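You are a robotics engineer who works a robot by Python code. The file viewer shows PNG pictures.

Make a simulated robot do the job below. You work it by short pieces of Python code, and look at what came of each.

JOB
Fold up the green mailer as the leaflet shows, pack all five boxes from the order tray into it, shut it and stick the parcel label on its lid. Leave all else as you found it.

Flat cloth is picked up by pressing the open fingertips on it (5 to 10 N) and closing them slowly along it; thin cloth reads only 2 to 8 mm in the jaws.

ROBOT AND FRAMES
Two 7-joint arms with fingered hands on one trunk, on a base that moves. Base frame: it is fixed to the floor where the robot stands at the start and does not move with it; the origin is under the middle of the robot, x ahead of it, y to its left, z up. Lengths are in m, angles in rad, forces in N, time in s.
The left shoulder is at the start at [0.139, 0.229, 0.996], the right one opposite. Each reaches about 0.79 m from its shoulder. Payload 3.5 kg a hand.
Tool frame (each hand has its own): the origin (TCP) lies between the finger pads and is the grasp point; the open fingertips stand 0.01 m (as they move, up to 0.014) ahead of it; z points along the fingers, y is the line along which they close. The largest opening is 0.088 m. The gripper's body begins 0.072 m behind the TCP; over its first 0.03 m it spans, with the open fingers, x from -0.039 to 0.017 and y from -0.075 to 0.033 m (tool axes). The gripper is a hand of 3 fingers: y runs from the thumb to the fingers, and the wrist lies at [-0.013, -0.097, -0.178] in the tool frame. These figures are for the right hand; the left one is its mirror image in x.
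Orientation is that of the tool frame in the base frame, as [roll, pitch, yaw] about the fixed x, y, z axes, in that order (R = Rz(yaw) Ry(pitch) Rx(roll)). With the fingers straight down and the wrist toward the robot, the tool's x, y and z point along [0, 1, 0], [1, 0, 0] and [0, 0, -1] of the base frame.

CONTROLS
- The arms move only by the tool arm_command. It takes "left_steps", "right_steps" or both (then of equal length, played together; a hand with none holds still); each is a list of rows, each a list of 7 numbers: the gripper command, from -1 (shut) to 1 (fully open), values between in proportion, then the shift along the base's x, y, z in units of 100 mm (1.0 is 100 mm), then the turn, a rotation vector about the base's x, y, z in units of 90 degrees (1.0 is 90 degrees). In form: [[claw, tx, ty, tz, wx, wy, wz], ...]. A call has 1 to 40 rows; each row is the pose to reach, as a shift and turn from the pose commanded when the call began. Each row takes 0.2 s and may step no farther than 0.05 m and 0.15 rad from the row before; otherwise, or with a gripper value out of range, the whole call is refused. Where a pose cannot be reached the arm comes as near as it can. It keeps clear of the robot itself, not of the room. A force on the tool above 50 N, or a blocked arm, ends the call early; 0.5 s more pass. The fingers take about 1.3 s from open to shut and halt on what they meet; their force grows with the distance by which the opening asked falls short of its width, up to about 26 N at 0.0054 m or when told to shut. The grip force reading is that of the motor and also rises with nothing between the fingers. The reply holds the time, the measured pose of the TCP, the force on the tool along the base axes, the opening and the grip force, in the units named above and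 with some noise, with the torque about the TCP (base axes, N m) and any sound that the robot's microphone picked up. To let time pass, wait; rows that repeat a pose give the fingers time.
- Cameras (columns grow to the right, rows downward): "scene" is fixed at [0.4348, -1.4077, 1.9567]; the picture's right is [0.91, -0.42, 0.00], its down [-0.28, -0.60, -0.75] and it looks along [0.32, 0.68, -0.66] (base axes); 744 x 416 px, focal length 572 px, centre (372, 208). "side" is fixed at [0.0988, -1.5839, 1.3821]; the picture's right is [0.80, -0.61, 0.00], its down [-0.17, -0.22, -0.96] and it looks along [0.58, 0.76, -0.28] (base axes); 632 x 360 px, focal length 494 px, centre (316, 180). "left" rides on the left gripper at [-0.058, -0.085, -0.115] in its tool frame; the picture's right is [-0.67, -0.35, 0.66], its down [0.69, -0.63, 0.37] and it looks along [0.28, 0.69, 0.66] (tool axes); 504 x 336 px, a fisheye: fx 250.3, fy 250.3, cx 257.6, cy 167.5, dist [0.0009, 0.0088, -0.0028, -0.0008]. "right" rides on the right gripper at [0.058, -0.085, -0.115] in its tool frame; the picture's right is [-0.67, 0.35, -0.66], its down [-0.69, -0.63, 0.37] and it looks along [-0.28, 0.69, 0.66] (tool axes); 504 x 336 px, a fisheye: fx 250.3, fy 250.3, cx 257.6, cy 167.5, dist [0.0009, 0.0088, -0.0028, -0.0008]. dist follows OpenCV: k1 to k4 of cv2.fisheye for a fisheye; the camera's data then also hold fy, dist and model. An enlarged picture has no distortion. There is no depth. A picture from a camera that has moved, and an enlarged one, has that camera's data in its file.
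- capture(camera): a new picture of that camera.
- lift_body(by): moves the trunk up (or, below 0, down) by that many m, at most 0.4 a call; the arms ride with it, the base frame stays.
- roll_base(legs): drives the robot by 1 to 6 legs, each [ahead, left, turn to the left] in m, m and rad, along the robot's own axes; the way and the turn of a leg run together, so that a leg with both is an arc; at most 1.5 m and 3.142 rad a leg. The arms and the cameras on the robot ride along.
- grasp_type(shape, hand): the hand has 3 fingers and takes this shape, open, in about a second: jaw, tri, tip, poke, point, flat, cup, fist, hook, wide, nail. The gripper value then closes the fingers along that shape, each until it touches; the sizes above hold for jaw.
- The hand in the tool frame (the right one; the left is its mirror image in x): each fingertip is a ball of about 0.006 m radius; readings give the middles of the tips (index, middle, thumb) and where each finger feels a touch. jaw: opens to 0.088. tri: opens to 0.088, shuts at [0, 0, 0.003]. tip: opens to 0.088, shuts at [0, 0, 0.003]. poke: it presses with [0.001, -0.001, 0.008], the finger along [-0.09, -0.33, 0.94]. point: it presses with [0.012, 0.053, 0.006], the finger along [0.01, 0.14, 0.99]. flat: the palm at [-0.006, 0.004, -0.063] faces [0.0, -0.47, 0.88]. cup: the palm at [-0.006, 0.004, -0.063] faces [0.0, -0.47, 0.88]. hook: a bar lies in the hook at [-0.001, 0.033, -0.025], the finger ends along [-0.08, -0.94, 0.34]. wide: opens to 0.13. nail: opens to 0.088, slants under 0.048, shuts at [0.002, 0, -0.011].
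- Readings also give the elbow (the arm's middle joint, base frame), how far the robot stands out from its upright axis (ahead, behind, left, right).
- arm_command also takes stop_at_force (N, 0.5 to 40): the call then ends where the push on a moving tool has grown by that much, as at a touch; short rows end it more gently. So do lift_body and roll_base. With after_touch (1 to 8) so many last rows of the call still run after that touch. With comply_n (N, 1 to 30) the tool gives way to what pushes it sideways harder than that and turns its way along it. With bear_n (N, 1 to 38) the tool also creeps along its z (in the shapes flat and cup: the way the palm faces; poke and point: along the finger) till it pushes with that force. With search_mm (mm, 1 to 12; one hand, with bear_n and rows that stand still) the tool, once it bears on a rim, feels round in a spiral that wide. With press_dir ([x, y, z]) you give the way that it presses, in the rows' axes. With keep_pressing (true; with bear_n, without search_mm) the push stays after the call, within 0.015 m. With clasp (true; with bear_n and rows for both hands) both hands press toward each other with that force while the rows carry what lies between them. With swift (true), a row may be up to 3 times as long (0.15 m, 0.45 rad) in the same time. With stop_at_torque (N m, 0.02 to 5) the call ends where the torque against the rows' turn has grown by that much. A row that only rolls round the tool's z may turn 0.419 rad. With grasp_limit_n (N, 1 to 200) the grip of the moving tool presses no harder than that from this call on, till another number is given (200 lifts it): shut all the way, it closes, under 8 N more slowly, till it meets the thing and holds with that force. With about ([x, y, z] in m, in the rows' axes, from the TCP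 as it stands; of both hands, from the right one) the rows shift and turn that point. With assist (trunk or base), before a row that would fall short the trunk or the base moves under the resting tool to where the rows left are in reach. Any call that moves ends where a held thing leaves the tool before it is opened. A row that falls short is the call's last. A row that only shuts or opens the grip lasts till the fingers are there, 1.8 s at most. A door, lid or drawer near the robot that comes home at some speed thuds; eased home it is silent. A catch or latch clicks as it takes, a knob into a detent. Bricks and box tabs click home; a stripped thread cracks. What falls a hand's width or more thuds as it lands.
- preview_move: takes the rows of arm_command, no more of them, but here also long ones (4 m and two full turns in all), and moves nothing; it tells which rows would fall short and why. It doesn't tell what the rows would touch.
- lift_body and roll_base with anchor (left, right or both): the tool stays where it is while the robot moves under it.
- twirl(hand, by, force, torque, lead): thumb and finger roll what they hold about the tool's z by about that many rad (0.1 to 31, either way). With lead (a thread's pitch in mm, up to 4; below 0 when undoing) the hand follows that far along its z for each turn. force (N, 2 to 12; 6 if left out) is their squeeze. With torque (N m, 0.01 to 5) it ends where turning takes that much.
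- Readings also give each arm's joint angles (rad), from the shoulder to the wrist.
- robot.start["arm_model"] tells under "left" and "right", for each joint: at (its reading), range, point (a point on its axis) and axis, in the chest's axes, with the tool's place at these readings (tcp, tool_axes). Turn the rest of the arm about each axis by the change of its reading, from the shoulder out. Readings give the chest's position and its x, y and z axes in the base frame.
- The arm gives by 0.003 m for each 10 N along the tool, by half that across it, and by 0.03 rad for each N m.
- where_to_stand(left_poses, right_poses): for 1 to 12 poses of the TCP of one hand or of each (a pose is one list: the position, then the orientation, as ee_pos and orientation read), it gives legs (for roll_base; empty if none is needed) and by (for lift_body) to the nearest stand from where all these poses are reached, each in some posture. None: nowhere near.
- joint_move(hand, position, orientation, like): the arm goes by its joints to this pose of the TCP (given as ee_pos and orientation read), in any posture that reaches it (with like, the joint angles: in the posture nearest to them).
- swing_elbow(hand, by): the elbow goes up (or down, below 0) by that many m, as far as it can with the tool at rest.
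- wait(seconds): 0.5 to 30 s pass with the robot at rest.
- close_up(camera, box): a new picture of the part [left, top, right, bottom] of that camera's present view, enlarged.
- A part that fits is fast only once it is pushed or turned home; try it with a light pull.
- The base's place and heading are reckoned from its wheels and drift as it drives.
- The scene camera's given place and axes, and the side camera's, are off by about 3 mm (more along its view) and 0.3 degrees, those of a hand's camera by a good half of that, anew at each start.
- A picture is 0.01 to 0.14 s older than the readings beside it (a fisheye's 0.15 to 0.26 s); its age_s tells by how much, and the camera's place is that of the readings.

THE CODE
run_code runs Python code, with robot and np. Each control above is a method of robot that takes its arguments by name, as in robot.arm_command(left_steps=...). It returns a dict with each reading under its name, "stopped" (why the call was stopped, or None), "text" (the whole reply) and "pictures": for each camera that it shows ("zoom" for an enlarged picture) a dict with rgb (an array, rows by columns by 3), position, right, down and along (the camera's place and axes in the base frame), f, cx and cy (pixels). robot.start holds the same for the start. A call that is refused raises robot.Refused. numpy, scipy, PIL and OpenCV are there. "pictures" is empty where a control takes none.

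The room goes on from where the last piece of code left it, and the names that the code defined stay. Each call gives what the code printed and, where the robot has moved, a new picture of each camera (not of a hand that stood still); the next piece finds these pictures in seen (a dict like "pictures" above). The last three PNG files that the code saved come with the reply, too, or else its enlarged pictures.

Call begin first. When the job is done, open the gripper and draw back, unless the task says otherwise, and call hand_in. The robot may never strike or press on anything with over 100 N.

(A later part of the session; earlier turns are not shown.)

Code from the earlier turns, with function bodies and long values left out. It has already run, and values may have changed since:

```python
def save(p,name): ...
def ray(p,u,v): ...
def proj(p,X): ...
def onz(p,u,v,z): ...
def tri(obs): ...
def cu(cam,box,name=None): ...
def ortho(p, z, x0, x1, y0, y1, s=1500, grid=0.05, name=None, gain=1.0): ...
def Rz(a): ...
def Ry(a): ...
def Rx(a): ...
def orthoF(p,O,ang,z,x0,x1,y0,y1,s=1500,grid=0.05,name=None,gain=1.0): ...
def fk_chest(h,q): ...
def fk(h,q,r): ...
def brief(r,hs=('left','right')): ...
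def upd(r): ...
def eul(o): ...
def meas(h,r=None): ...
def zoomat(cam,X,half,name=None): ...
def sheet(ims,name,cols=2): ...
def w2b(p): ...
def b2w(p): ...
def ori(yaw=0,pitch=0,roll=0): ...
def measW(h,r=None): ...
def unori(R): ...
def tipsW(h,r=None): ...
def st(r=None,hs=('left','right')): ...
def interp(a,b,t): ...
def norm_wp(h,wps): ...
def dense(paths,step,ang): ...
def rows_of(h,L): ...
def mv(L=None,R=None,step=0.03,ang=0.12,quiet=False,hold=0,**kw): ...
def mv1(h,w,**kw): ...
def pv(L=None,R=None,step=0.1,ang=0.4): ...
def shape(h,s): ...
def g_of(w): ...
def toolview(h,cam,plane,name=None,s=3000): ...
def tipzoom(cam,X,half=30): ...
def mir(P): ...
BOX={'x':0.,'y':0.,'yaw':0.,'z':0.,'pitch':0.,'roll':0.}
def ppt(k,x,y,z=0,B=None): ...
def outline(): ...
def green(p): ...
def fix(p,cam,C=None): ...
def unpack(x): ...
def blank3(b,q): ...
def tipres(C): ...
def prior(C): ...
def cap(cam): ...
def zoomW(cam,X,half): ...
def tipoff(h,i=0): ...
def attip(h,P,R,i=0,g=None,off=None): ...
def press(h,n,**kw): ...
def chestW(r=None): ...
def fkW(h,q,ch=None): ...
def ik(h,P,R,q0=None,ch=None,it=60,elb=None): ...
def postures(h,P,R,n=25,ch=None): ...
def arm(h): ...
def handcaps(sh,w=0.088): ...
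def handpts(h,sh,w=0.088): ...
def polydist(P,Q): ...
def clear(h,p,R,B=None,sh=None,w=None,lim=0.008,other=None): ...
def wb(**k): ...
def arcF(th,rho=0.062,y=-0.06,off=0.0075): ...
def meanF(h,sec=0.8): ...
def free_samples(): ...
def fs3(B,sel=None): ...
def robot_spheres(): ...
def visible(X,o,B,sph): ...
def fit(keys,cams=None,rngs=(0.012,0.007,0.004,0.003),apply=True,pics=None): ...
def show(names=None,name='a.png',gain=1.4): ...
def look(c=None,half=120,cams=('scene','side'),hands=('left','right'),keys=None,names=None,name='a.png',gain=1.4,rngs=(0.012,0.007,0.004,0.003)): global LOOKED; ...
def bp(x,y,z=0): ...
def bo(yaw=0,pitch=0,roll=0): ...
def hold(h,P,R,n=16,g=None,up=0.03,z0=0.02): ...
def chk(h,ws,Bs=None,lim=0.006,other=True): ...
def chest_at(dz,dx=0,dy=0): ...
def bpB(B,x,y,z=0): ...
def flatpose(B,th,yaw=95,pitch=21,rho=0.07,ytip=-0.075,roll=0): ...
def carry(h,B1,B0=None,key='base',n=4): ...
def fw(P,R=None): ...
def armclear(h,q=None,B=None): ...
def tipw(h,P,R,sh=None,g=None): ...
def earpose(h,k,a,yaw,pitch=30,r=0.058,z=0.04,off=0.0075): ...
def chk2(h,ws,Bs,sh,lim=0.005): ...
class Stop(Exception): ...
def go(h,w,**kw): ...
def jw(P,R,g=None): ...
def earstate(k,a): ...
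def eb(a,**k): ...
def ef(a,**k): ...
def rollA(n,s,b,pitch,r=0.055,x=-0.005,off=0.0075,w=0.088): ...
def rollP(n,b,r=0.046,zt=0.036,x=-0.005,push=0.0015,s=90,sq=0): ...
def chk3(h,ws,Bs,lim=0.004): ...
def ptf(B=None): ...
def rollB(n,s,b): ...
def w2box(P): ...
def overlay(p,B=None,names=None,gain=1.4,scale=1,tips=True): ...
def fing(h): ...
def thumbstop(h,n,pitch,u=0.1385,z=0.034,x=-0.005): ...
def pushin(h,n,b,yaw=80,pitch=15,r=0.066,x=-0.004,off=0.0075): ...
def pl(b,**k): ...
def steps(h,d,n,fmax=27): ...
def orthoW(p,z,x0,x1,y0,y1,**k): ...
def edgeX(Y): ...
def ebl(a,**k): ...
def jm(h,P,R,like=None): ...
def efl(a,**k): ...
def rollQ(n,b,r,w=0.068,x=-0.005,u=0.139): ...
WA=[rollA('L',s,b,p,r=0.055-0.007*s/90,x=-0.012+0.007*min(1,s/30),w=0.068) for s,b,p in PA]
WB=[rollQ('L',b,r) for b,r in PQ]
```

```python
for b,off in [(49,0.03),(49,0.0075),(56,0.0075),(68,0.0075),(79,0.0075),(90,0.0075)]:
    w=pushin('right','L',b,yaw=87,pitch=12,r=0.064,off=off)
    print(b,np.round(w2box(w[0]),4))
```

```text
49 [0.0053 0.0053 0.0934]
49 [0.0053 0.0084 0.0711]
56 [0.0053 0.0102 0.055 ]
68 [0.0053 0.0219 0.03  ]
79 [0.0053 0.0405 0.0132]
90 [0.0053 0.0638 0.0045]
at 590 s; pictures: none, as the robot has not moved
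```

```python
p,R=measW('right')
up=(p+[0,0,0.03],R,None)
up2=(bp(0.0,-0.03,0.125),R,None)
w0=pushin('right','L',49,yaw=87,pitch=12,r=0.064,off=0.03)
seq=[up,up2,(w0[0]+[0,0,0.03],w0[1],None),w0]+[pushin('right','L',b,yaw=87,pitch=12,r=0.064) for b in (49,56,62,68,74,79,83,90)]
r=pv(R=seq,step=0.05,ang=0.3)
q=None
for w in seq:
    q,e,pts=ik('right',w[0],w[1],q)
    print(np.round(q,2),round(e,4),np.round(pts[3],3),armclear('right',q))
Bs=[rollB('L',90,b) for b in (46,46,46,46,49,56,62,68,74,79,83,90)]
chk2('right',seq[2:],Bs[2:],'point')
```

```text
14 rows: every row is in reach
right fingertips at the last pose, as now bent (base frame): [[0.66, -0.375, 0.852], [0.673, -0.368, 0.853], [0.712, -0.436, 0.837]]
[ 1.81  0.66 -2.21  1.64 -0.17  0.31  1.56] 0.0 [-0.132 -0.296  0.43 ] {}
[ 2.03  0.74 -2.25  1.75 -0.16  0.41  1.62] 0.0002 [-0.154 -0.301  0.497] {}
[ 1.78  0.67 -1.98  1.43 -0.41  1.04  1.05] 0.0002 [-0.132 -0.298  0.426] {'lid': 20, 'tuck': 20, 'lfR': 26}
[ 1.72  0.64 -1.98  1.39 -0.41  1.02  1.02] 0.0 [-0.128 -0.294  0.405] {'lid': 20, 'tuck': 22, 'lfR': 22}
[ 1.67  0.6  -1.98  1.36 -0.41  1.    1.01] 0.0 [-0.125 -0.289  0.389] {'lid': 20, 'tuck': 25, 'lfR': 22}
[ 1.64  0.58 -1.98  1.33 -0.41  0.99  0.99] 0.0 [-0.124 -0.286  0.377] {'lid': 20, 'tuck': 30, 'lfR': 22}
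[ 1.62  0.56 -1.98  1.31 -0.41  0.97  0.99] 0.0 [-0.123 -0.281  0.367] {'lid': 19, 'lfR': 22}
[ 1.59  0.53 -1.98  1.3  -0.41  0.95  0.99] 0.0 [-0.123 -0.276  0.358] {'lid': 19, 'lfR': 22}
[ 1.58  0.5  -1.98  1.29 -0.41  0.93  0.99] 0.0 [-0.122 -0.27   0.35 ] {'lid': 19, 'lfR': 24}
[ 1.57  0.48 -1.98  1.29 -0.4   0.9   1.  ] 0.0001 [-0.122 -0.265  0.345] {'lid': 19, 'lfR': 26}
[ 1.56  0.47 -1.98  1.29 -0.4   0.88  1.01] 0.0001 [-0.122 -0.26   0.342] {'lid': 19, 'lfR': 30}
[ 1.56  0.44 -1.98  1.29 -0.39  0.84  1.04] 0.0 [-0.122 -0.252  0.339] {'lid': 19}
  wp 0 {}
  wp 1 {'index:other': 0.3}
  wp 2 {'index:iL': -0.0, 'index:other': -2.4}
  wp 3 {'index:iL': -0.0, 'index:other': 3.8}
  wp 4 {'index:iL': -0.0}
  wp 5 {'index:iL': -0.0}
  wp 6 {'index:iL': -0.0}
  wp 7 {'index:iL': -0.0, 'index:other': 1.4}
  wp 8 {'index:iL': -0.0, 'mid:other': 1.9, 'palm:other': -2.5, 'index:other': -2.8}
  wp 9 {'index:efL': 0.2, 'index:ebL': 4.0, 'index:iL': -0.0, 'mid:other': -3.0, 'palm:other': -14.0, 'index:other': -8.7}
at 590 s; pictures: scene, side
```

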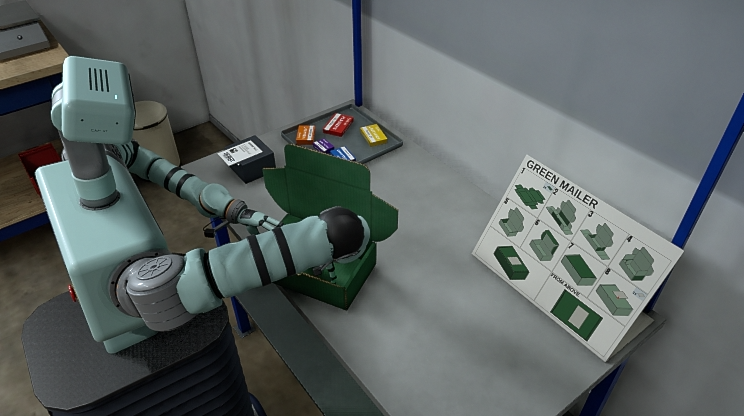

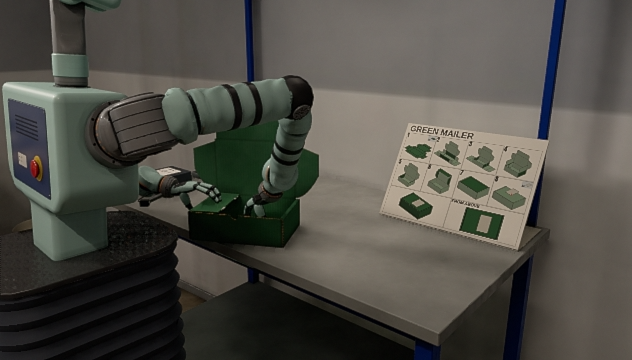

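```python
r=go('left',[thumbstop('left','L',42,u=0.137)],step=0.004,ang=0.05,stop_at_force=6)
r=go('right',[up],step=0.006,stop_at_force=None) if False else go('right',[up],step=0.006)
r=go('right',[up2],step=0.02)
shape('right','point')
r=go('right',seq[2:4],step=0.012,ang=0.1)
look(keys='x y yaw sL bL',rngs=(0.012,0.006,0.004,0.003))
print([w2box(t) for t in tipsW('left')],[w2box(t) for t in tipsW('right')])
```

```text
t=590.5 stop=None
 l p=[-0.1018  0.0747  0.0624] o=[-58.8  42.1  -0.2] F=[-1.8  1.4  2.3] w=0.0676 g=0.1 tip0=[-0.0895  0.0444  0.0859]
  > left_touch: [[-0.0052, 0.0355, 0.0073], [0.0091, 0.0346, 0.0069], [0.0008, -0.0368, 0.0049]]
  > right_still pressing with: 18
  > right_touch: [[0.0071, 0.0434, 0.0097], [-0.0079, 0.0401, 0.0088], [0.0032, -0.0451, 0.0089]]
  > left joints allow a turn about the tool's z of: [4.014, -2.269]
t=591.6 stop=stopped in row 4 (right hand): the held thing left the tool; the commanded pose is now the measured one
 r p=[-0.0232 -0.0411  0.0169] o=[86.4 -0.1  0.1] F=[-0.3  0.  -0.7] w=0.0723 g=0.0 tip0=[-0.0256 -0.0007  0.0135]
  > left_touch: [[-0.0052, 0.0355, 0.0075], [0.0088, 0.035, 0.007], [0.0003, -0.0359, 0.0055]]
  > right joints allow a turn about the tool's z of: [2.094, -4.014]
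  > stopped in row 4 (right hand): the held thing left the tool; the commanded pose is now the measured one
Traceback (most recent call last):
  File "code85", line 2, in <module>
    r=go('right',[up],step=0.006,stop_at_force=None) if False else go('right',[up],step=0.006)
                                                                   ~~^^^^^^^^^^^^^^^^^^^^^^^^^
  File "code45", line 7, in go
    raise Stop(r['stopped'] or 'reach')
Stop: stopped in row 4 (right hand): the held thing left the tool; the commanded pose is now the measured one
at 592 s; pictures: scene, right, side
```

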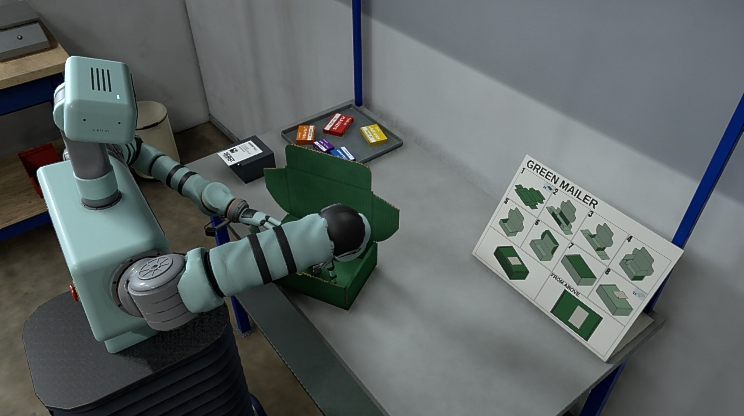

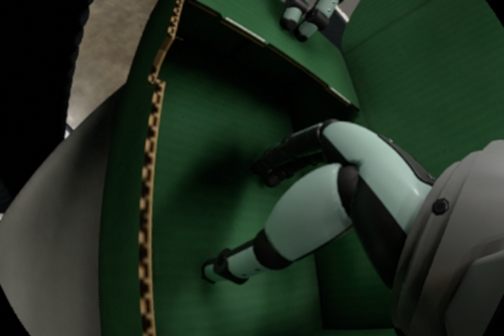

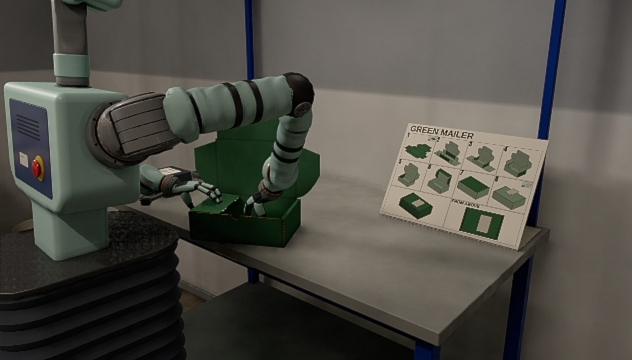

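```python
r=go('right',[up,up2],step=0.02)
shape('right','point')
r=go('right',seq[2:3],step=0.012,ang=0.1)
look(keys='x y yaw sL bL',rngs=(0.012,0.006,0.004,0.003))
print([w2box(t) for t in tipsW('left')],[w2box(t) for t in tipsW('right')])
```

```text
t=593.5 stop=None
 r p=[-0.0252 -0.0391  0.1235] o=[86.4  0.2 -0.2] F=[-0.1  0.3 -0.7] w=0.0723 g=0.0 tip0=[-0.0276  0.0013  0.1203]
  > left_touch: [[-0.0055, 0.035, 0.0077], [0.0095, 0.0351, 0.006], -]
  > right joints allow a turn about the tool's z of: [1.745, -6.283]
t=596.1 stop=stopped in row 3 (left hand): the held thing left the tool; the commanded pose is now the measured one
 r p=[-0.0279 -0.0319  0.1247] o=[93.2  2.4  0.3] F=[-0.1  0.6 -0.6] w=0.0806 g=0.0 tip0=[-0.0426  0.0205  0.1269]
  > left_touch: [[-0.0047, 0.0367, 0.0073], [0.0097, 0.038, 0.0076], -]
  > right joints allow a turn about the tool's z of: [2.094, -6.283]
  > stopped in row 3 (left hand): the held thing left the tool; the commanded pose is now the measured one
Traceback (most recent call last):
  File "code86", line 3, in <module>
    r=go('right',seq[2:3],step=0.012,ang=0.1)
  File "code45", line 7, in go
    raise Stop(r['stopped'] or 'reach')
Stop: stopped in row 3 (left hand): the held thing left the tool; the commanded pose is now the measured one
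at 596 s; pictures: scene, right, side
```

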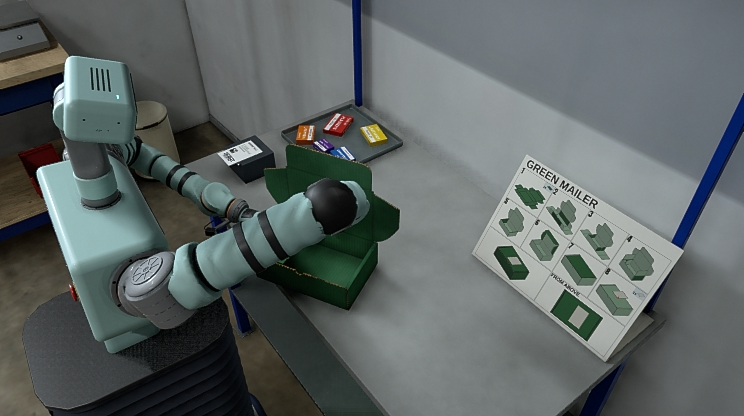

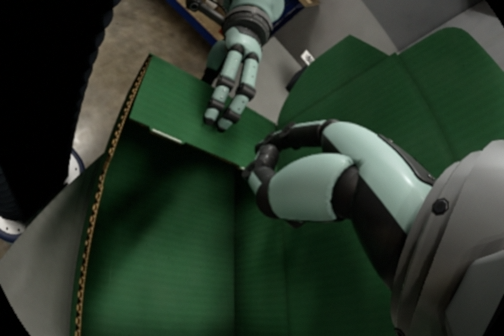

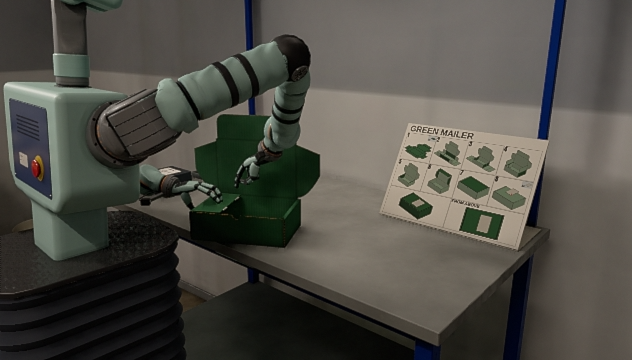

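```python
r=go('right',seq[2:3],step=0.012,ang=0.1)
look(keys='x y yaw sL bL',rngs=(0.012,0.006,0.004,0.003))
print([w2box(t) for t in tipsW('left')],[w2box(t) for t in tipsW('right')]);st()
```

```text
t=597.6 stop=None
 r p=[-0.0371 -0.009   0.1224] o=[118.2  12.1   0.2] F=[-0.3 -0.2  0.1] w=0.0806 g=0.0 tip0=[-0.072   0.0313  0.1335]
  > left_touch: [[-0.004, 0.0366, 0.0067], [0.0089, 0.0358, 0.0076], -]
  > right joints allow a turn about the tool's z of: [3.316, -6.283]
fit {'x': '-37.4(0.2)', 'y': '-18.4(0.2)', 'yaw': '31.7(0.1)', 'sL': '89.3(0.5)', 'bL': '47.2(0.5)'} n 712 med 0.53
[array([-0.008 ,  0.0809,  0.0862]), array([0.0057, 0.0809, 0.0858]), array([-0.0034,  0.141 ,  0.032 ])] [array([-0.0034,  0.0605,  0.1335]), array([ 0.0121, -0.0087,  0.1681]), array([-0.0083,  0.0287,  0.1508])]
t=597.6 stop=None
 l p=[-0.0996  0.0753  0.0614] o=[-58.8  42.   -0.2] F=[ 0.3 -0.1  0.8] w=0.0683 g=0.0 tip0=[-0.0866  0.0462  0.0862]
 r p=[-0.0371 -0.009   0.1224] o=[118.2  12.1   0.2] F=[-0.3 -0.2  0.1] w=0.0806 g=0.0 tip0=[-0.072   0.0313  0.1335]
  > left_touch: [[-0.004, 0.0366, 0.0067], [0.0089, 0.0358, 0.0076], -]
  > right joints allow a turn about the tool's z of: [3.316, -6.283]
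at 598 s; pictures: scene, right, side, a.png
```

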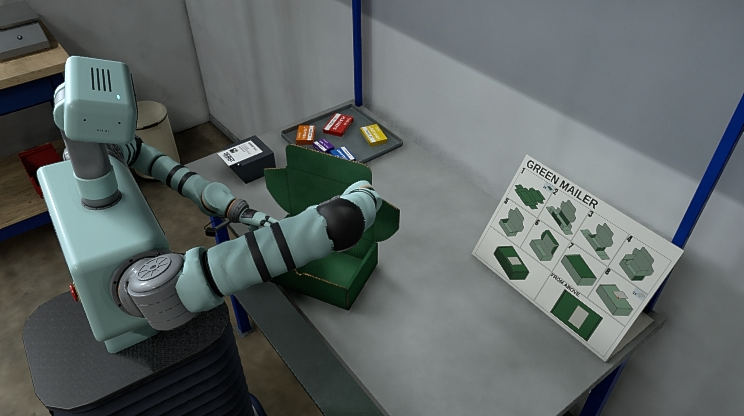

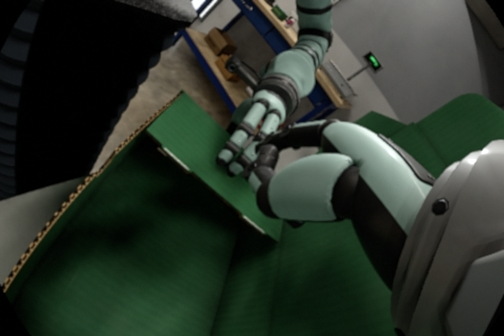

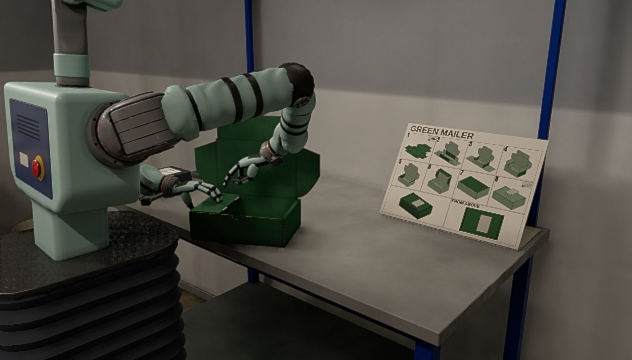

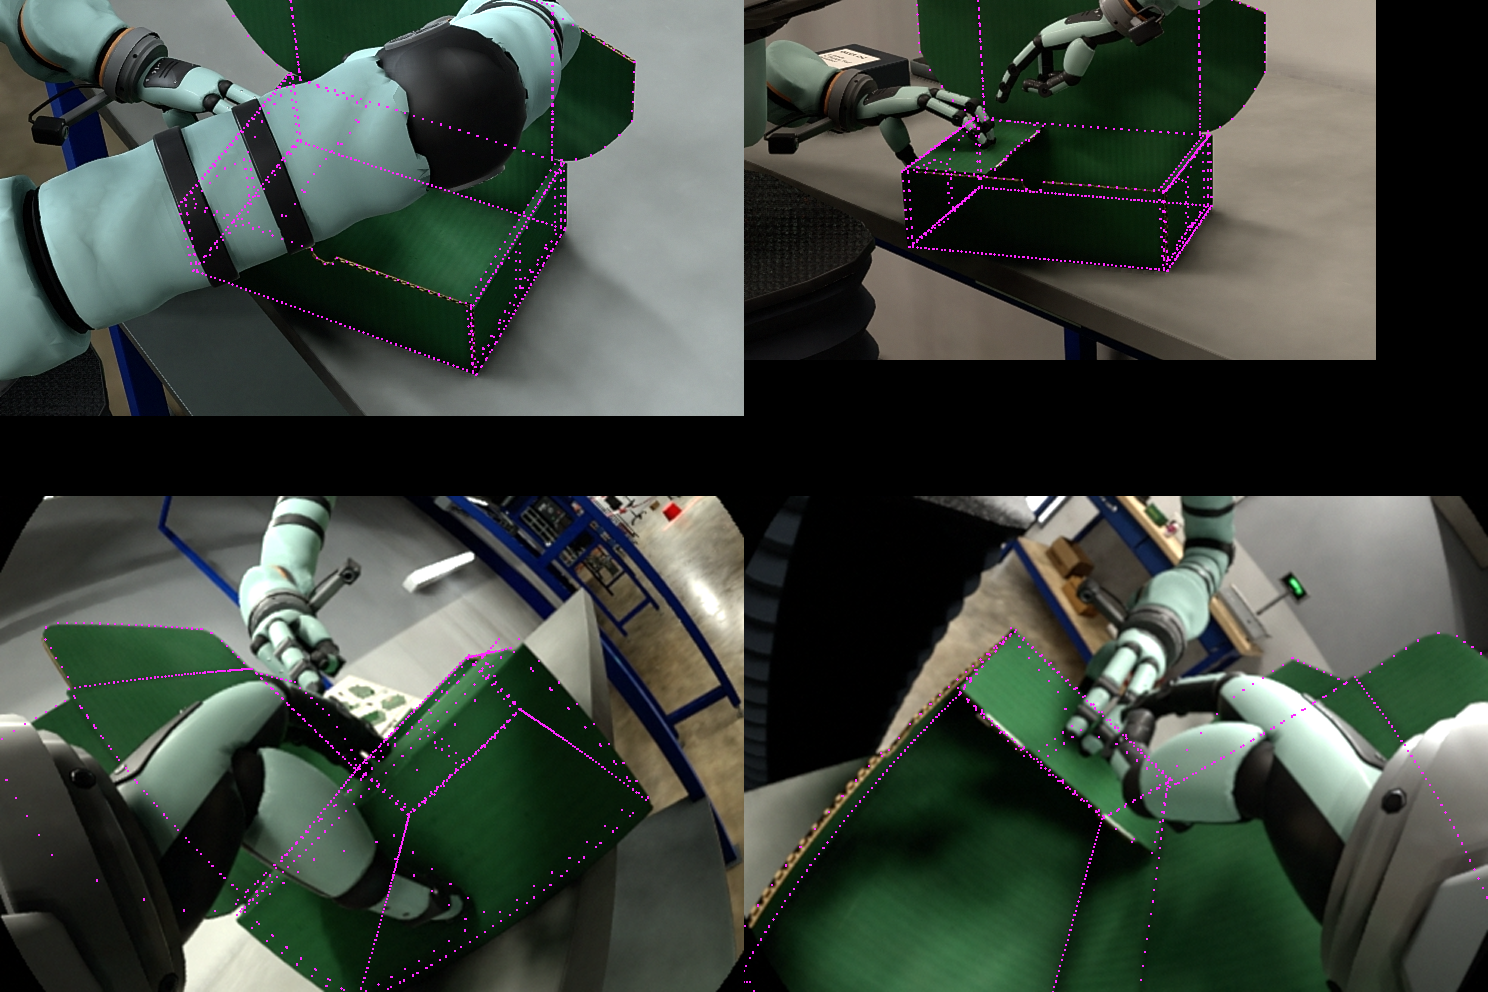

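```python
def go2(h,w,**kw):
    # retry only the last waypoint when the stop is merely a lost fingertip contact
    for k in range(3):
        try: return go(h,w,**kw)
        except Stop as e:
            if 'held thing left' not in str(e) or len(w)>1: raise
    raise Stop('retries')
go2('left',[thumbstop('left','L',42,u=0.138)],step=0.004,ang=0.05,stop_at_force=5,quiet=True)
go2('right',[pushin('right','L',49,yaw=87,pitch=12,r=0.064,off=0.03)],step=0.008,quiet=True)
for b in (49,53,56):
    r=go2('right',[pushin('right','L',b,yaw=87,pitch=12,r=0.064)],step=0.005,stop_at_force=6,quiet=True)
    print(b,r['right_force'] if 'right_force' in r else '',[w2box(t) for t in tipsW('left')],w2box(tipsW('right')[0]))
BOX.update(bL=56)
look(keys='x y yaw sL bL',rngs=(0.008,0.005,0.003));st()
```

```text
49  [array([-0.0093,  0.0771,  0.0867]), array([0.005 , 0.0783, 0.0873]), array([-0.004 ,  0.1383,  0.0341])] [-0.0047  0.0608  0.081 ]
53  [array([-0.0094,  0.0772,  0.0868]), array([0.0049, 0.0785, 0.0874]), array([-0.004 ,  0.1385,  0.0342])] [-0.0028  0.061   0.074 ]
56  [array([-0.0093,  0.0772,  0.0868]), array([0.005 , 0.0784, 0.0874]), array([-0.0045,  0.139 ,  0.0345])] [-0.0033  0.0628  0.0656]
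fit {'x': '-36.6(0.2)', 'y': '-19.1(0.2)', 'yaw': '31.7(0.1)', 'sL': '87.6(0.5)', 'bL': '57.9(0.5)'} n 631 med 0.53
t=603.6 stop=None
 l p=[-0.0985  0.0729  0.0636] o=[-58.3  42.   -0.2] F=[-0.8  0.8  0.4] w=0.0679 g=0.0 tip0=[-0.0858  0.0424  0.0868]
 r p=[-0.0385 -0.007   0.0542] o=[118.7  12.1   0.3] F=[ 0.1 -0.5  1.6] w=0.0000 g=0.1 tip0=[-0.0732  0.0333  0.0656]
  > left_touch: [-, -, [0.0, -0.0376, 0.0059]]
  > right_touch: [[0.011, 0.053, 0.0045], -, -]
  > right joints allow a turn about the tool's z of: [3.491, -6.283]
at 604 s; pictures: scene, right, side, a.png
```

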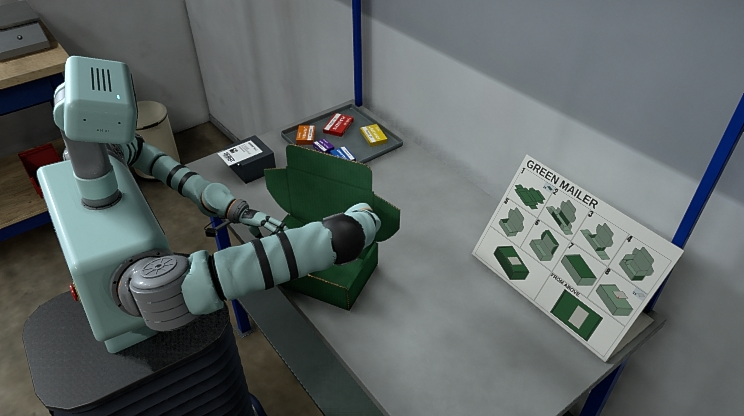

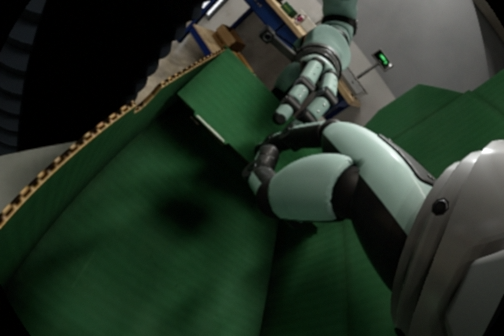

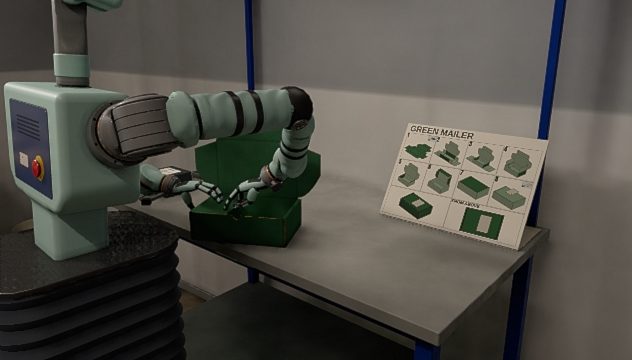

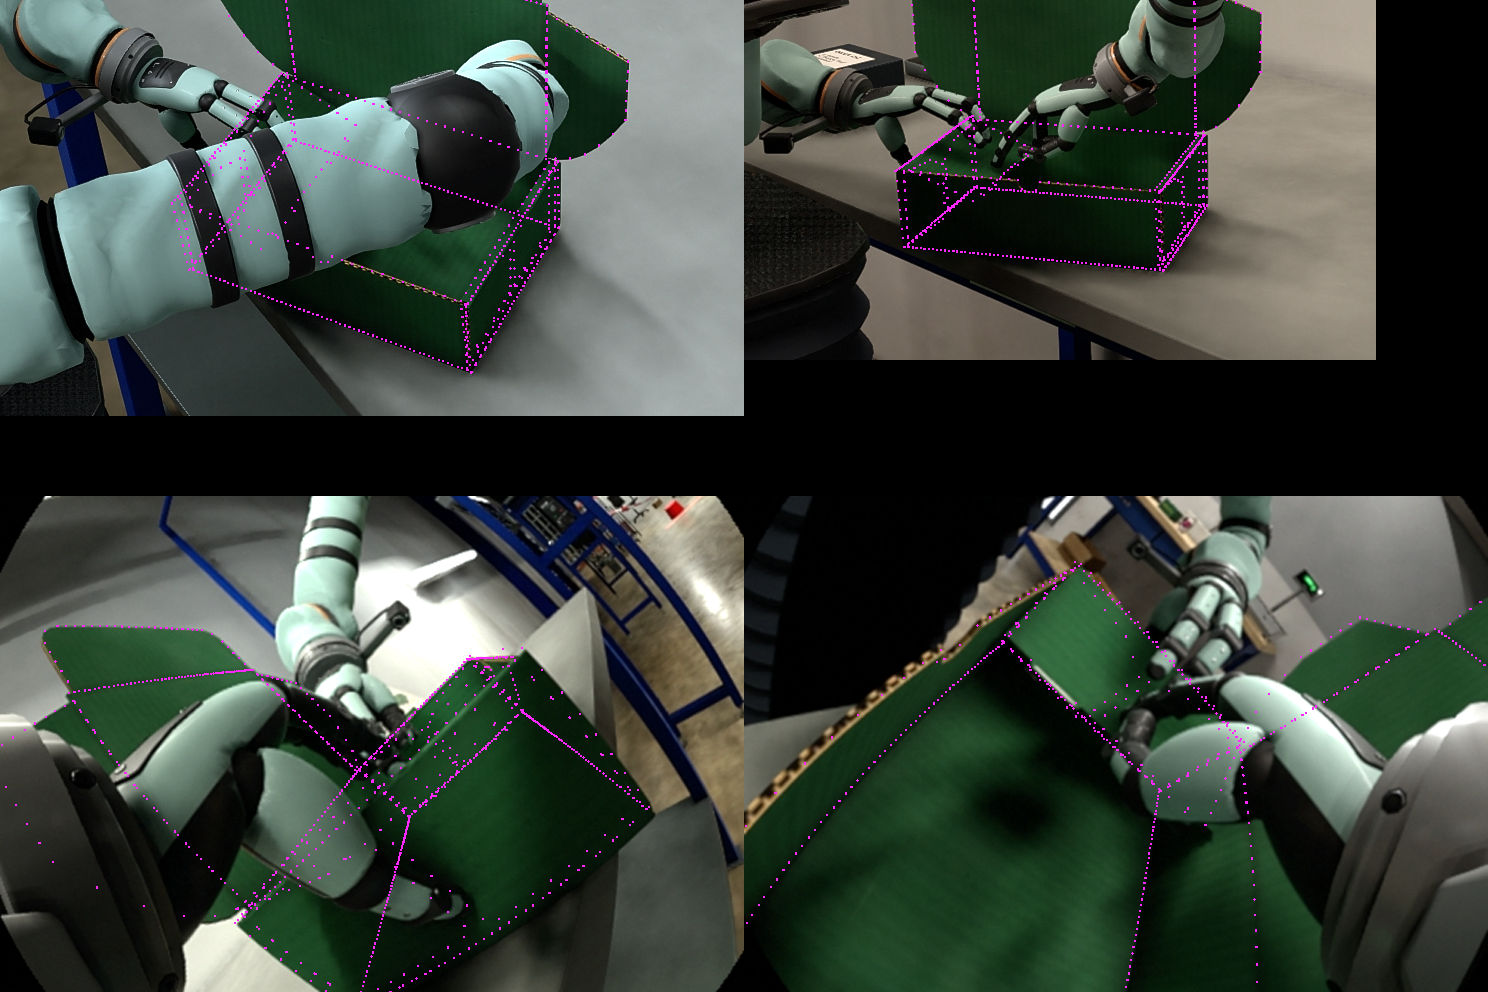

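```python
go2('left',[thumbstop('left','L',52,u=0.1375,z=0.032)],step=0.004,ang=0.05,stop_at_force=5,quiet=True)
go2('left',[thumbstop('left','L',62,u=0.1365,z=0.028)],step=0.004,ang=0.05,stop_at_force=5,quiet=True)
print([w2box(t) for t in tipsW('left')]);st()
for b in (62,68):
    r=go2('right',[pushin('right','L',b,yaw=87,pitch=12,r=0.064)],step=0.005,stop_at_force=7,quiet=True)
    print(b,[w2box(t) for t in tipsW('left')],w2box(tipsW('right')[0]))
BOX.update(bL=68)
look(keys='x y yaw sL bL',rngs=(0.008,0.005,0.003));st()
```

```text
[array([-0.0106,  0.0962,  0.0985]), array([0.0037, 0.0976, 0.0987]), array([-0.0052,  0.1355,  0.0278])]
t=606.1 stop=None
 l p=[-0.1037  0.0792  0.0654] o=[-58.6  62.3   0.1] F=[-0.6  0.6  1.1] w=0.0701 g=0.0 tip0=[-0.0963  0.0571  0.0985]
 r p=[-0.0384 -0.0074  0.0543] o=[118.7  12.1   0.3] F=[-0.  -0.9  2. ] w=0.0805 g=0.1 tip0=[-0.073   0.0333  0.066 ]
  > left_touch: [-, -, [-0.0001, -0.0385, 0.0084]]
  > right_touch: [[0.0133, 0.0549, 0.0039], -, -]
  > left joints allow a turn about the tool's z of: [3.316, -2.094]
62 [array([-0.0108,  0.0955,  0.098 ]), array([0.0035, 0.0969, 0.0982]), array([-0.006 ,  0.1356,  0.0275])] [-0.0042  0.0657  0.0535]
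68 [array([-0.0109,  0.0959,  0.098 ]), array([0.0034, 0.0974, 0.0982]), array([-0.0056,  0.1356,  0.0274])] [-0.0035  0.0755  0.0405]
fit {'x': '-34.2(0.2)', 'y': '-21.8(0.3)', 'yaw': '31.7(0.1)', 'sL': '87.3(0.6)', 'bL': '70.7(0.6)'} n 612 med 0.66
t=608.5 stop=None
 l p=[-0.1038  0.0788  0.065 ] o=[-58.5  62.3  -0. ] F=[-0.8  1.8  0.5] w=0.0698 g=0.1 tip0=[-0.0964  0.0567  0.098 ]
 r p=[-0.0439  0.0036  0.0298] o=[118.8  12.    0.1] F=[-0.7 -1.9  2.7] w=0.0002 g=0.1 tip0=[-0.0794  0.0433  0.0405]
  > left_touch: [-, -, [-0.0006, -0.0375, 0.008]]
  > right_touch: [[0.0089, 0.0589, 0.0038], -, -]
  > right joints allow a turn about the tool's z of: [2.793, -4.363]
at 609 s; pictures: scene, right, left, side, a.png
```

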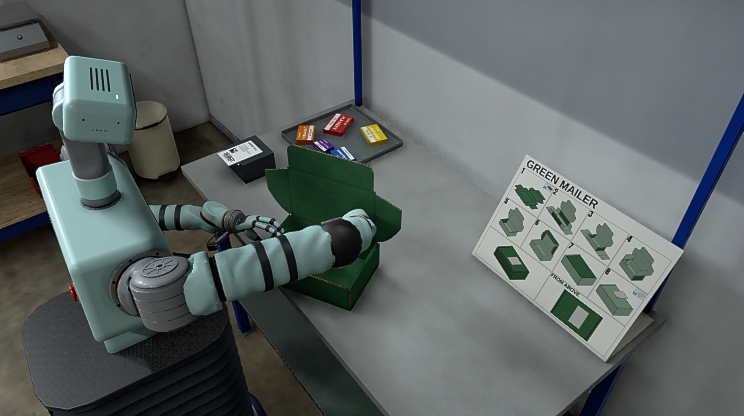

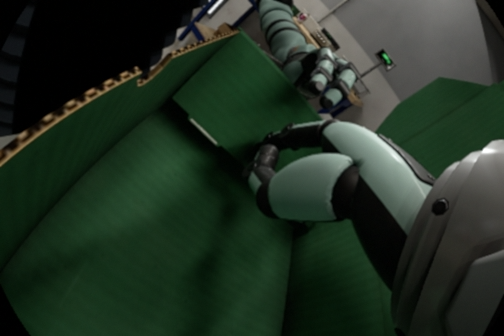

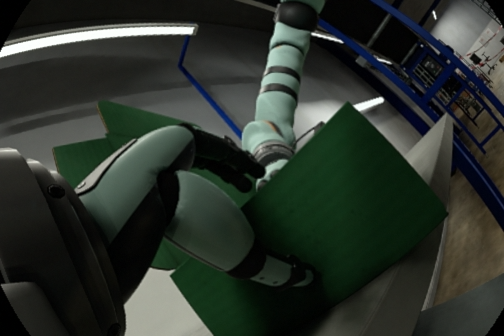

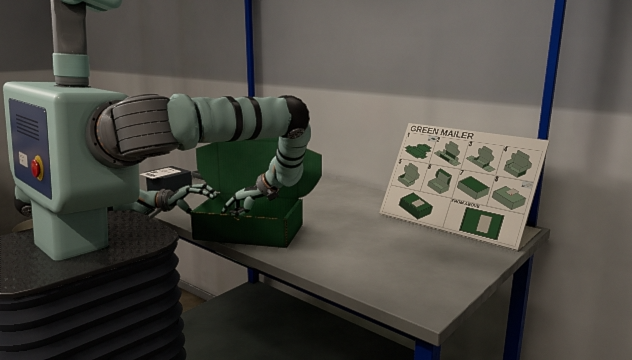

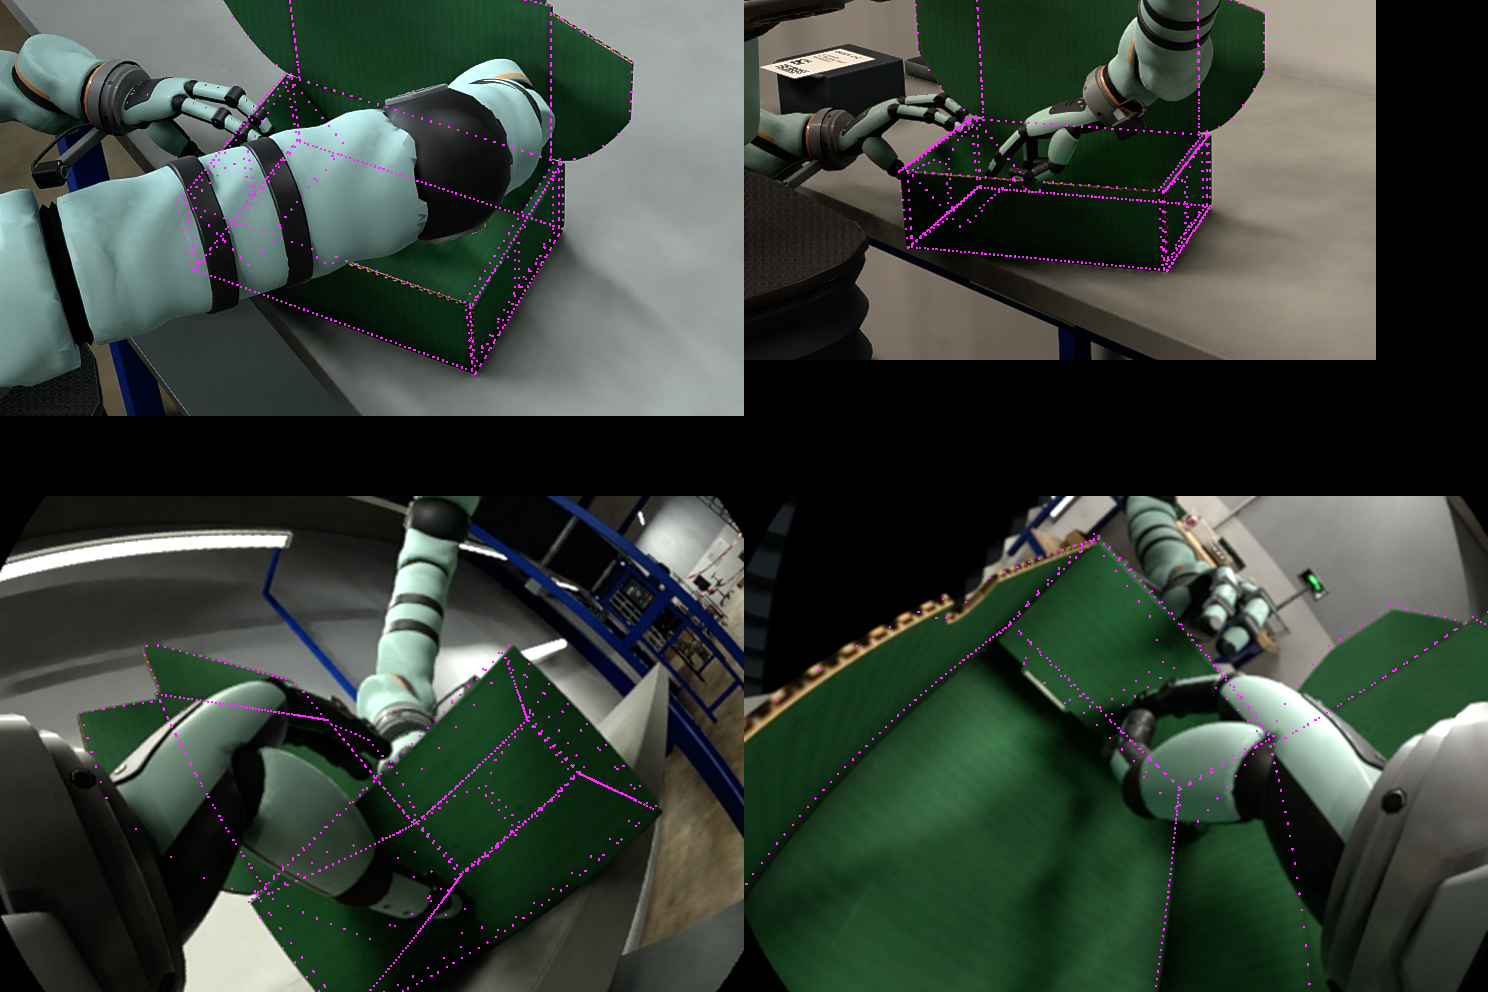

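```python
ws=[pushin('right','L',b,yaw=87,pitch=12,r=0.064) for b in (74,79,83,90)]
chk2('right',ws,[rollB('L',90,b) for b in (74,79,83,90)],'point')
for b,w in zip((74,79,83),ws):
    r=go2('right',[w],step=0.004,stop_at_force=8,quiet=True)
    print(b,[w2box(t) for t in tipsW('left')],w2box(tipsW('right')[0]),[l for l in r['text'].split('\n') if 'heard' in l])
BOX.update(bL=83)
look(keys='x y yaw sL bL',rngs=(0.006,0.004,0.003));st()
```

```text
wp 0 {'index:iL': 0.0}
  wp 1 {'index:iL': -0.0}
  wp 2 {'index:iL': 0.0}
  wp 3 {'index:efL': 0.2, 'index:ebL': 4.0, 'index:iL': -0.0, 'index:other': 4.4}
74 [array([-0.0116,  0.0994,  0.0982]), array([0.0027, 0.1008, 0.0984]), array([-0.0063,  0.1389,  0.0274])] [-0.0036  0.0833  0.0305] []
79 [array([-0.0114,  0.0994,  0.098 ]), array([0.0029, 0.1008, 0.0982]), array([-0.006 ,  0.1389,  0.0272])] [-0.0025  0.0903  0.0218] []
83 [array([-0.0116,  0.0996,  0.098 ]), array([0.0027, 0.101 , 0.0982]), array([-0.0062,  0.1392,  0.0274])] [-0.0041  0.0995  0.0222] []
fit {'x': '-35.4(0.2)', 'y': '-21.6(0.2)', 'yaw': '31.8(0.1)', 'sL': '88.0(0.5)', 'bL': '80.9(0.6)'} n 643 med 0.52
t=611.7 stop=None
 l p=[-0.1038  0.0789  0.065 ] o=[-58.6  62.3   0. ] F=[-2.4  2.6  1. ] w=0.0684 g=0.0 tip0=[-0.0964  0.0568  0.098 ]
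 r p=[-0.0556  0.0211  0.0113] o=[118.9  11.8   0. ] F=[ 3.6 -4.6  2.7] w=0.0807 g=0.1 tip0=[-0.09    0.0607  0.0222]
  > left_touch: [-, -, [-0.0001, -0.0388, 0.007]]
  > right_touch: [[0.0076, 0.0578, 0.0039], -, -]
  > right joints allow a turn about the tool's z of: [3.142, -4.363]
at 612 s; pictures: scene, right, side, a.png
```

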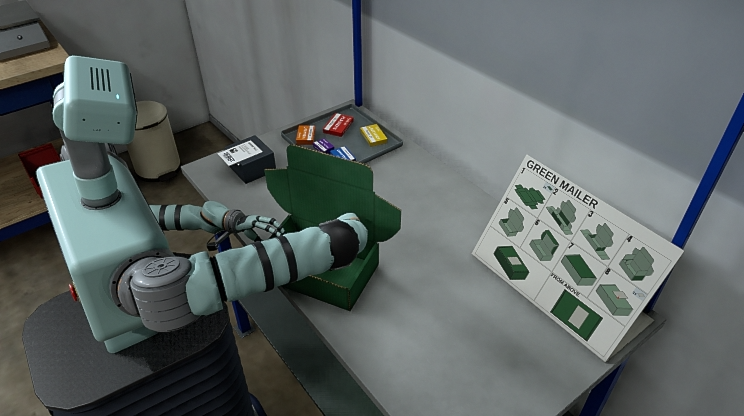

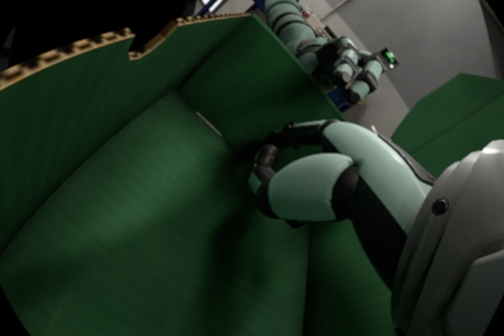

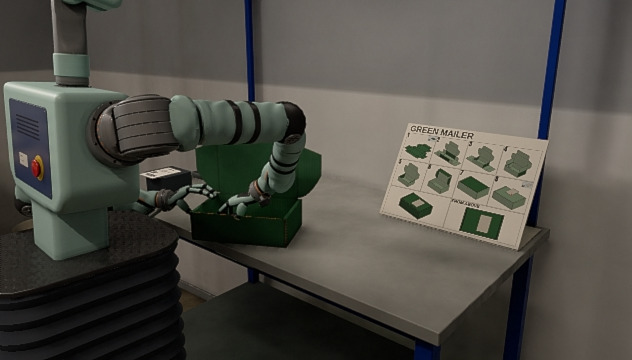

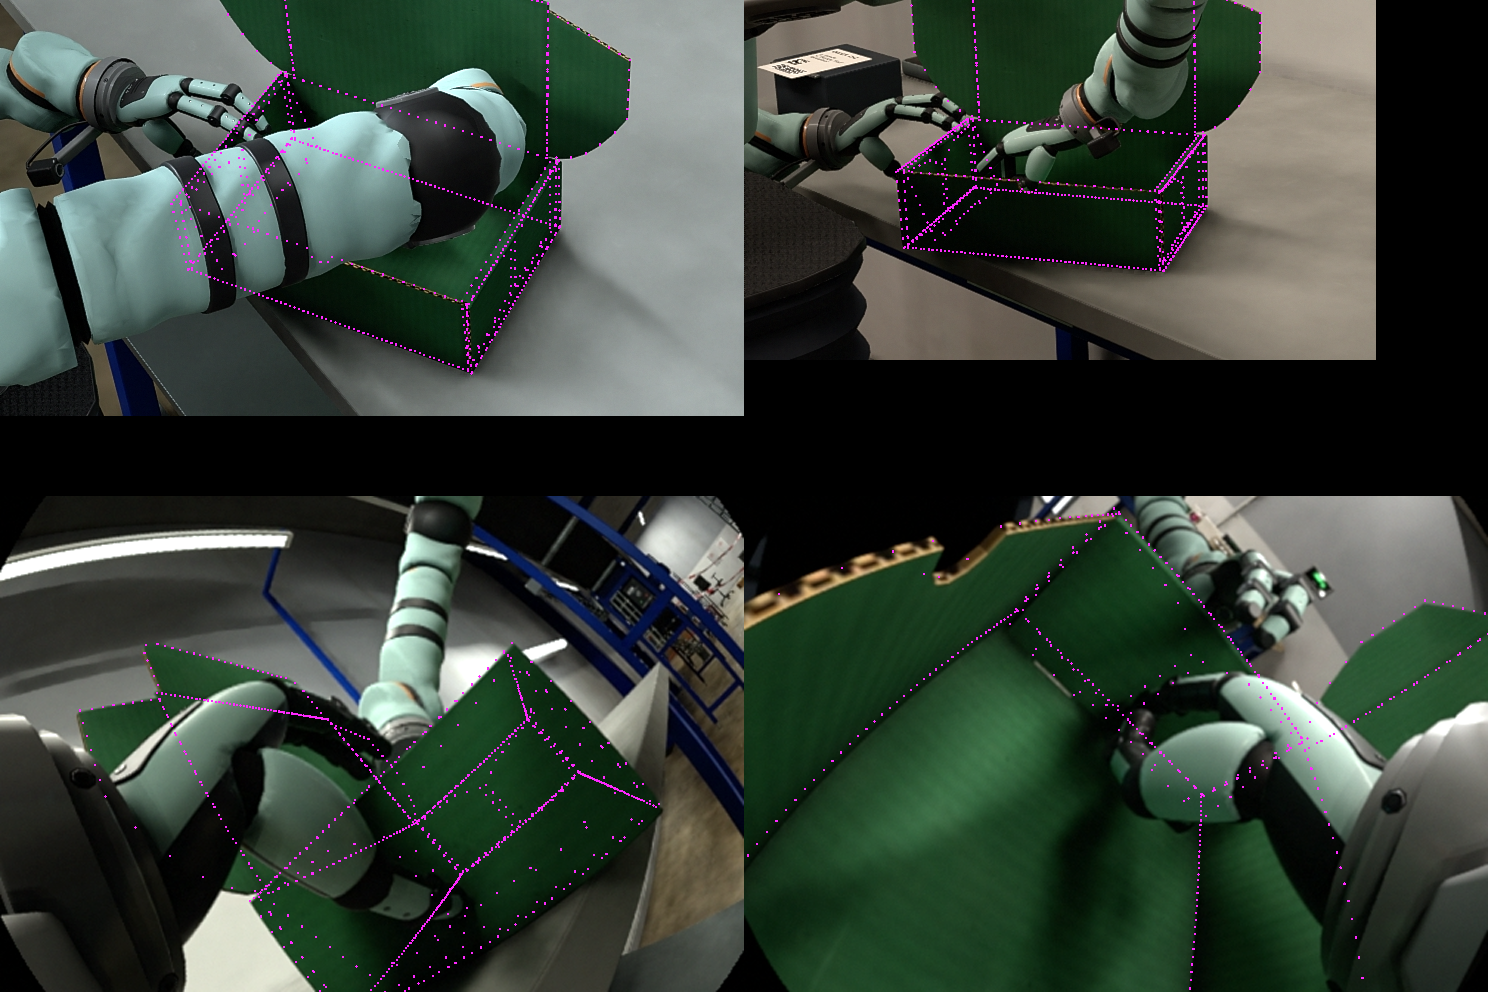

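```python
r=steps('right',[0,0.002,0.0004],18,fmax=22)
st()
```

```text
0 [ 0.9 -5.2  1.5] [-0.0111  0.0985  0.0977] [-0.003   0.1026  0.0222] [-0.0052  0.1392  0.0273] [] None
1 [ 0.2 -7.1  2.1] [-0.0112  0.0989  0.0979] [-0.0034  0.1023  0.0225] [-0.0063  0.1385  0.0265] [] None
2 [-0.2 -9.   1. ] [-0.0104  0.0993  0.0968] [-0.0024  0.1032  0.0205] [-0.0056  0.1399  0.0263] [] None
3 [  0.3 -11.2   0.9] [-0.011   0.1014  0.0962] [-0.0029  0.1042  0.0219] [-0.0054  0.1414  0.0255] [] None
4 [  0.9 -12.4   0.5] [-0.011   0.1016  0.0957] [-0.0028  0.1072  0.0205] [-0.0059  0.1423  0.0258] [] None
5 [  1.  -11.9  -0.4] [-0.0109  0.1018  0.0959] [-0.0025  0.1076  0.0224] [-0.0048  0.1408  0.0255] [] None
6 [  1.  -12.9  -0.5] [-0.0109  0.1017  0.0958] [-0.0031  0.1104  0.0229] [-0.0063  0.1422  0.0254] [] None
7 [ -0.  -13.1  -1.3] [-0.0085  0.1018  0.0977] [-0.0022  0.1119  0.023 ] [-0.0031  0.1427  0.0299] [] None
8 [  0.  -13.4  -1.4] [-0.0085  0.1019  0.0976] [-0.0018  0.1143  0.024 ] [-0.0031  0.1423  0.0266] [] None
9 [  0.3 -12.4  -1.3] [-0.0087  0.1016  0.0976] [-0.0026  0.1164  0.0229] [-0.0041  0.1425  0.0288] [] None
10 [  0.5 -11.9  -1.8] [-0.0086  0.1016  0.098 ] [-0.0007  0.1211  0.0237] [-0.002   0.1413  0.0284] [] None
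11 [  0.8 -11.8  -2.1] [-0.0086  0.1015  0.098 ] [-0.0019  0.1219  0.0245] [-0.0035  0.1422  0.0293] [] None
12 [  0.5 -12.   -2.8] [-0.0086  0.1016  0.0981] [-0.0027  0.1206  0.0252] [-0.0039  0.1426  0.0278] [] None
13 [  0.8 -11.9  -2.9] [-0.0086  0.1018  0.098 ] [-0.0024  0.1231  0.022 ] [-0.0039  0.1427  0.0277] [] None
14 [  0.5 -14.2  -3.1] [-0.0084  0.1023  0.0978] [-0.0021  0.1244  0.0257] [-0.0036  0.1433  0.0276] [] None
15 [  0.3 -17.1  -3.2] [-0.0085  0.1041  0.0969] [-0.0021  0.1249  0.0235] [-0.0018  0.1459  0.0259] [] None
16 [  0.4 -18.4  -1.9] [-0.0088  0.104   0.0964] [-0.0027  0.126   0.0243] [-0.0034  0.1447  0.0273] [] None
17 [  0.7 -20.5  -3.3] [-0.0093  0.104   0.0946] [-0.0036  0.1274  0.0235] [-0.0039  0.1451  0.0257] [] None
t=634.1 stop=None
 l p=[-0.1062  0.0846  0.0622] o=[-58.1  60.7  -0.4] F=[-11.   17.4   1. ] w=0.0678 g=0.1 tip0=[-0.0982  0.0618  0.0946]
 r p=[-0.0726  0.0487  0.0156] o=[118.9  11.8  -0.1] F=[ 10.6 -16.4  -1.7] w=0.0806 g=0.1 tip0=[-0.1056  0.0847  0.0235]
  > left_mean force: [-13.83, 15.34, 2.19]
  > left_touch: [-, -, [0.0011, -0.0406, 0.006]]
  > right_mean force: [13.75, -15.19, -3.26]
  > right_touch: [[0.011, 0.0528, 0.0053], -, -]
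  > right joints allow a turn about the tool's z of: [2.618, -2.793]
at 634 s; pictures: scene, right, left, side
```

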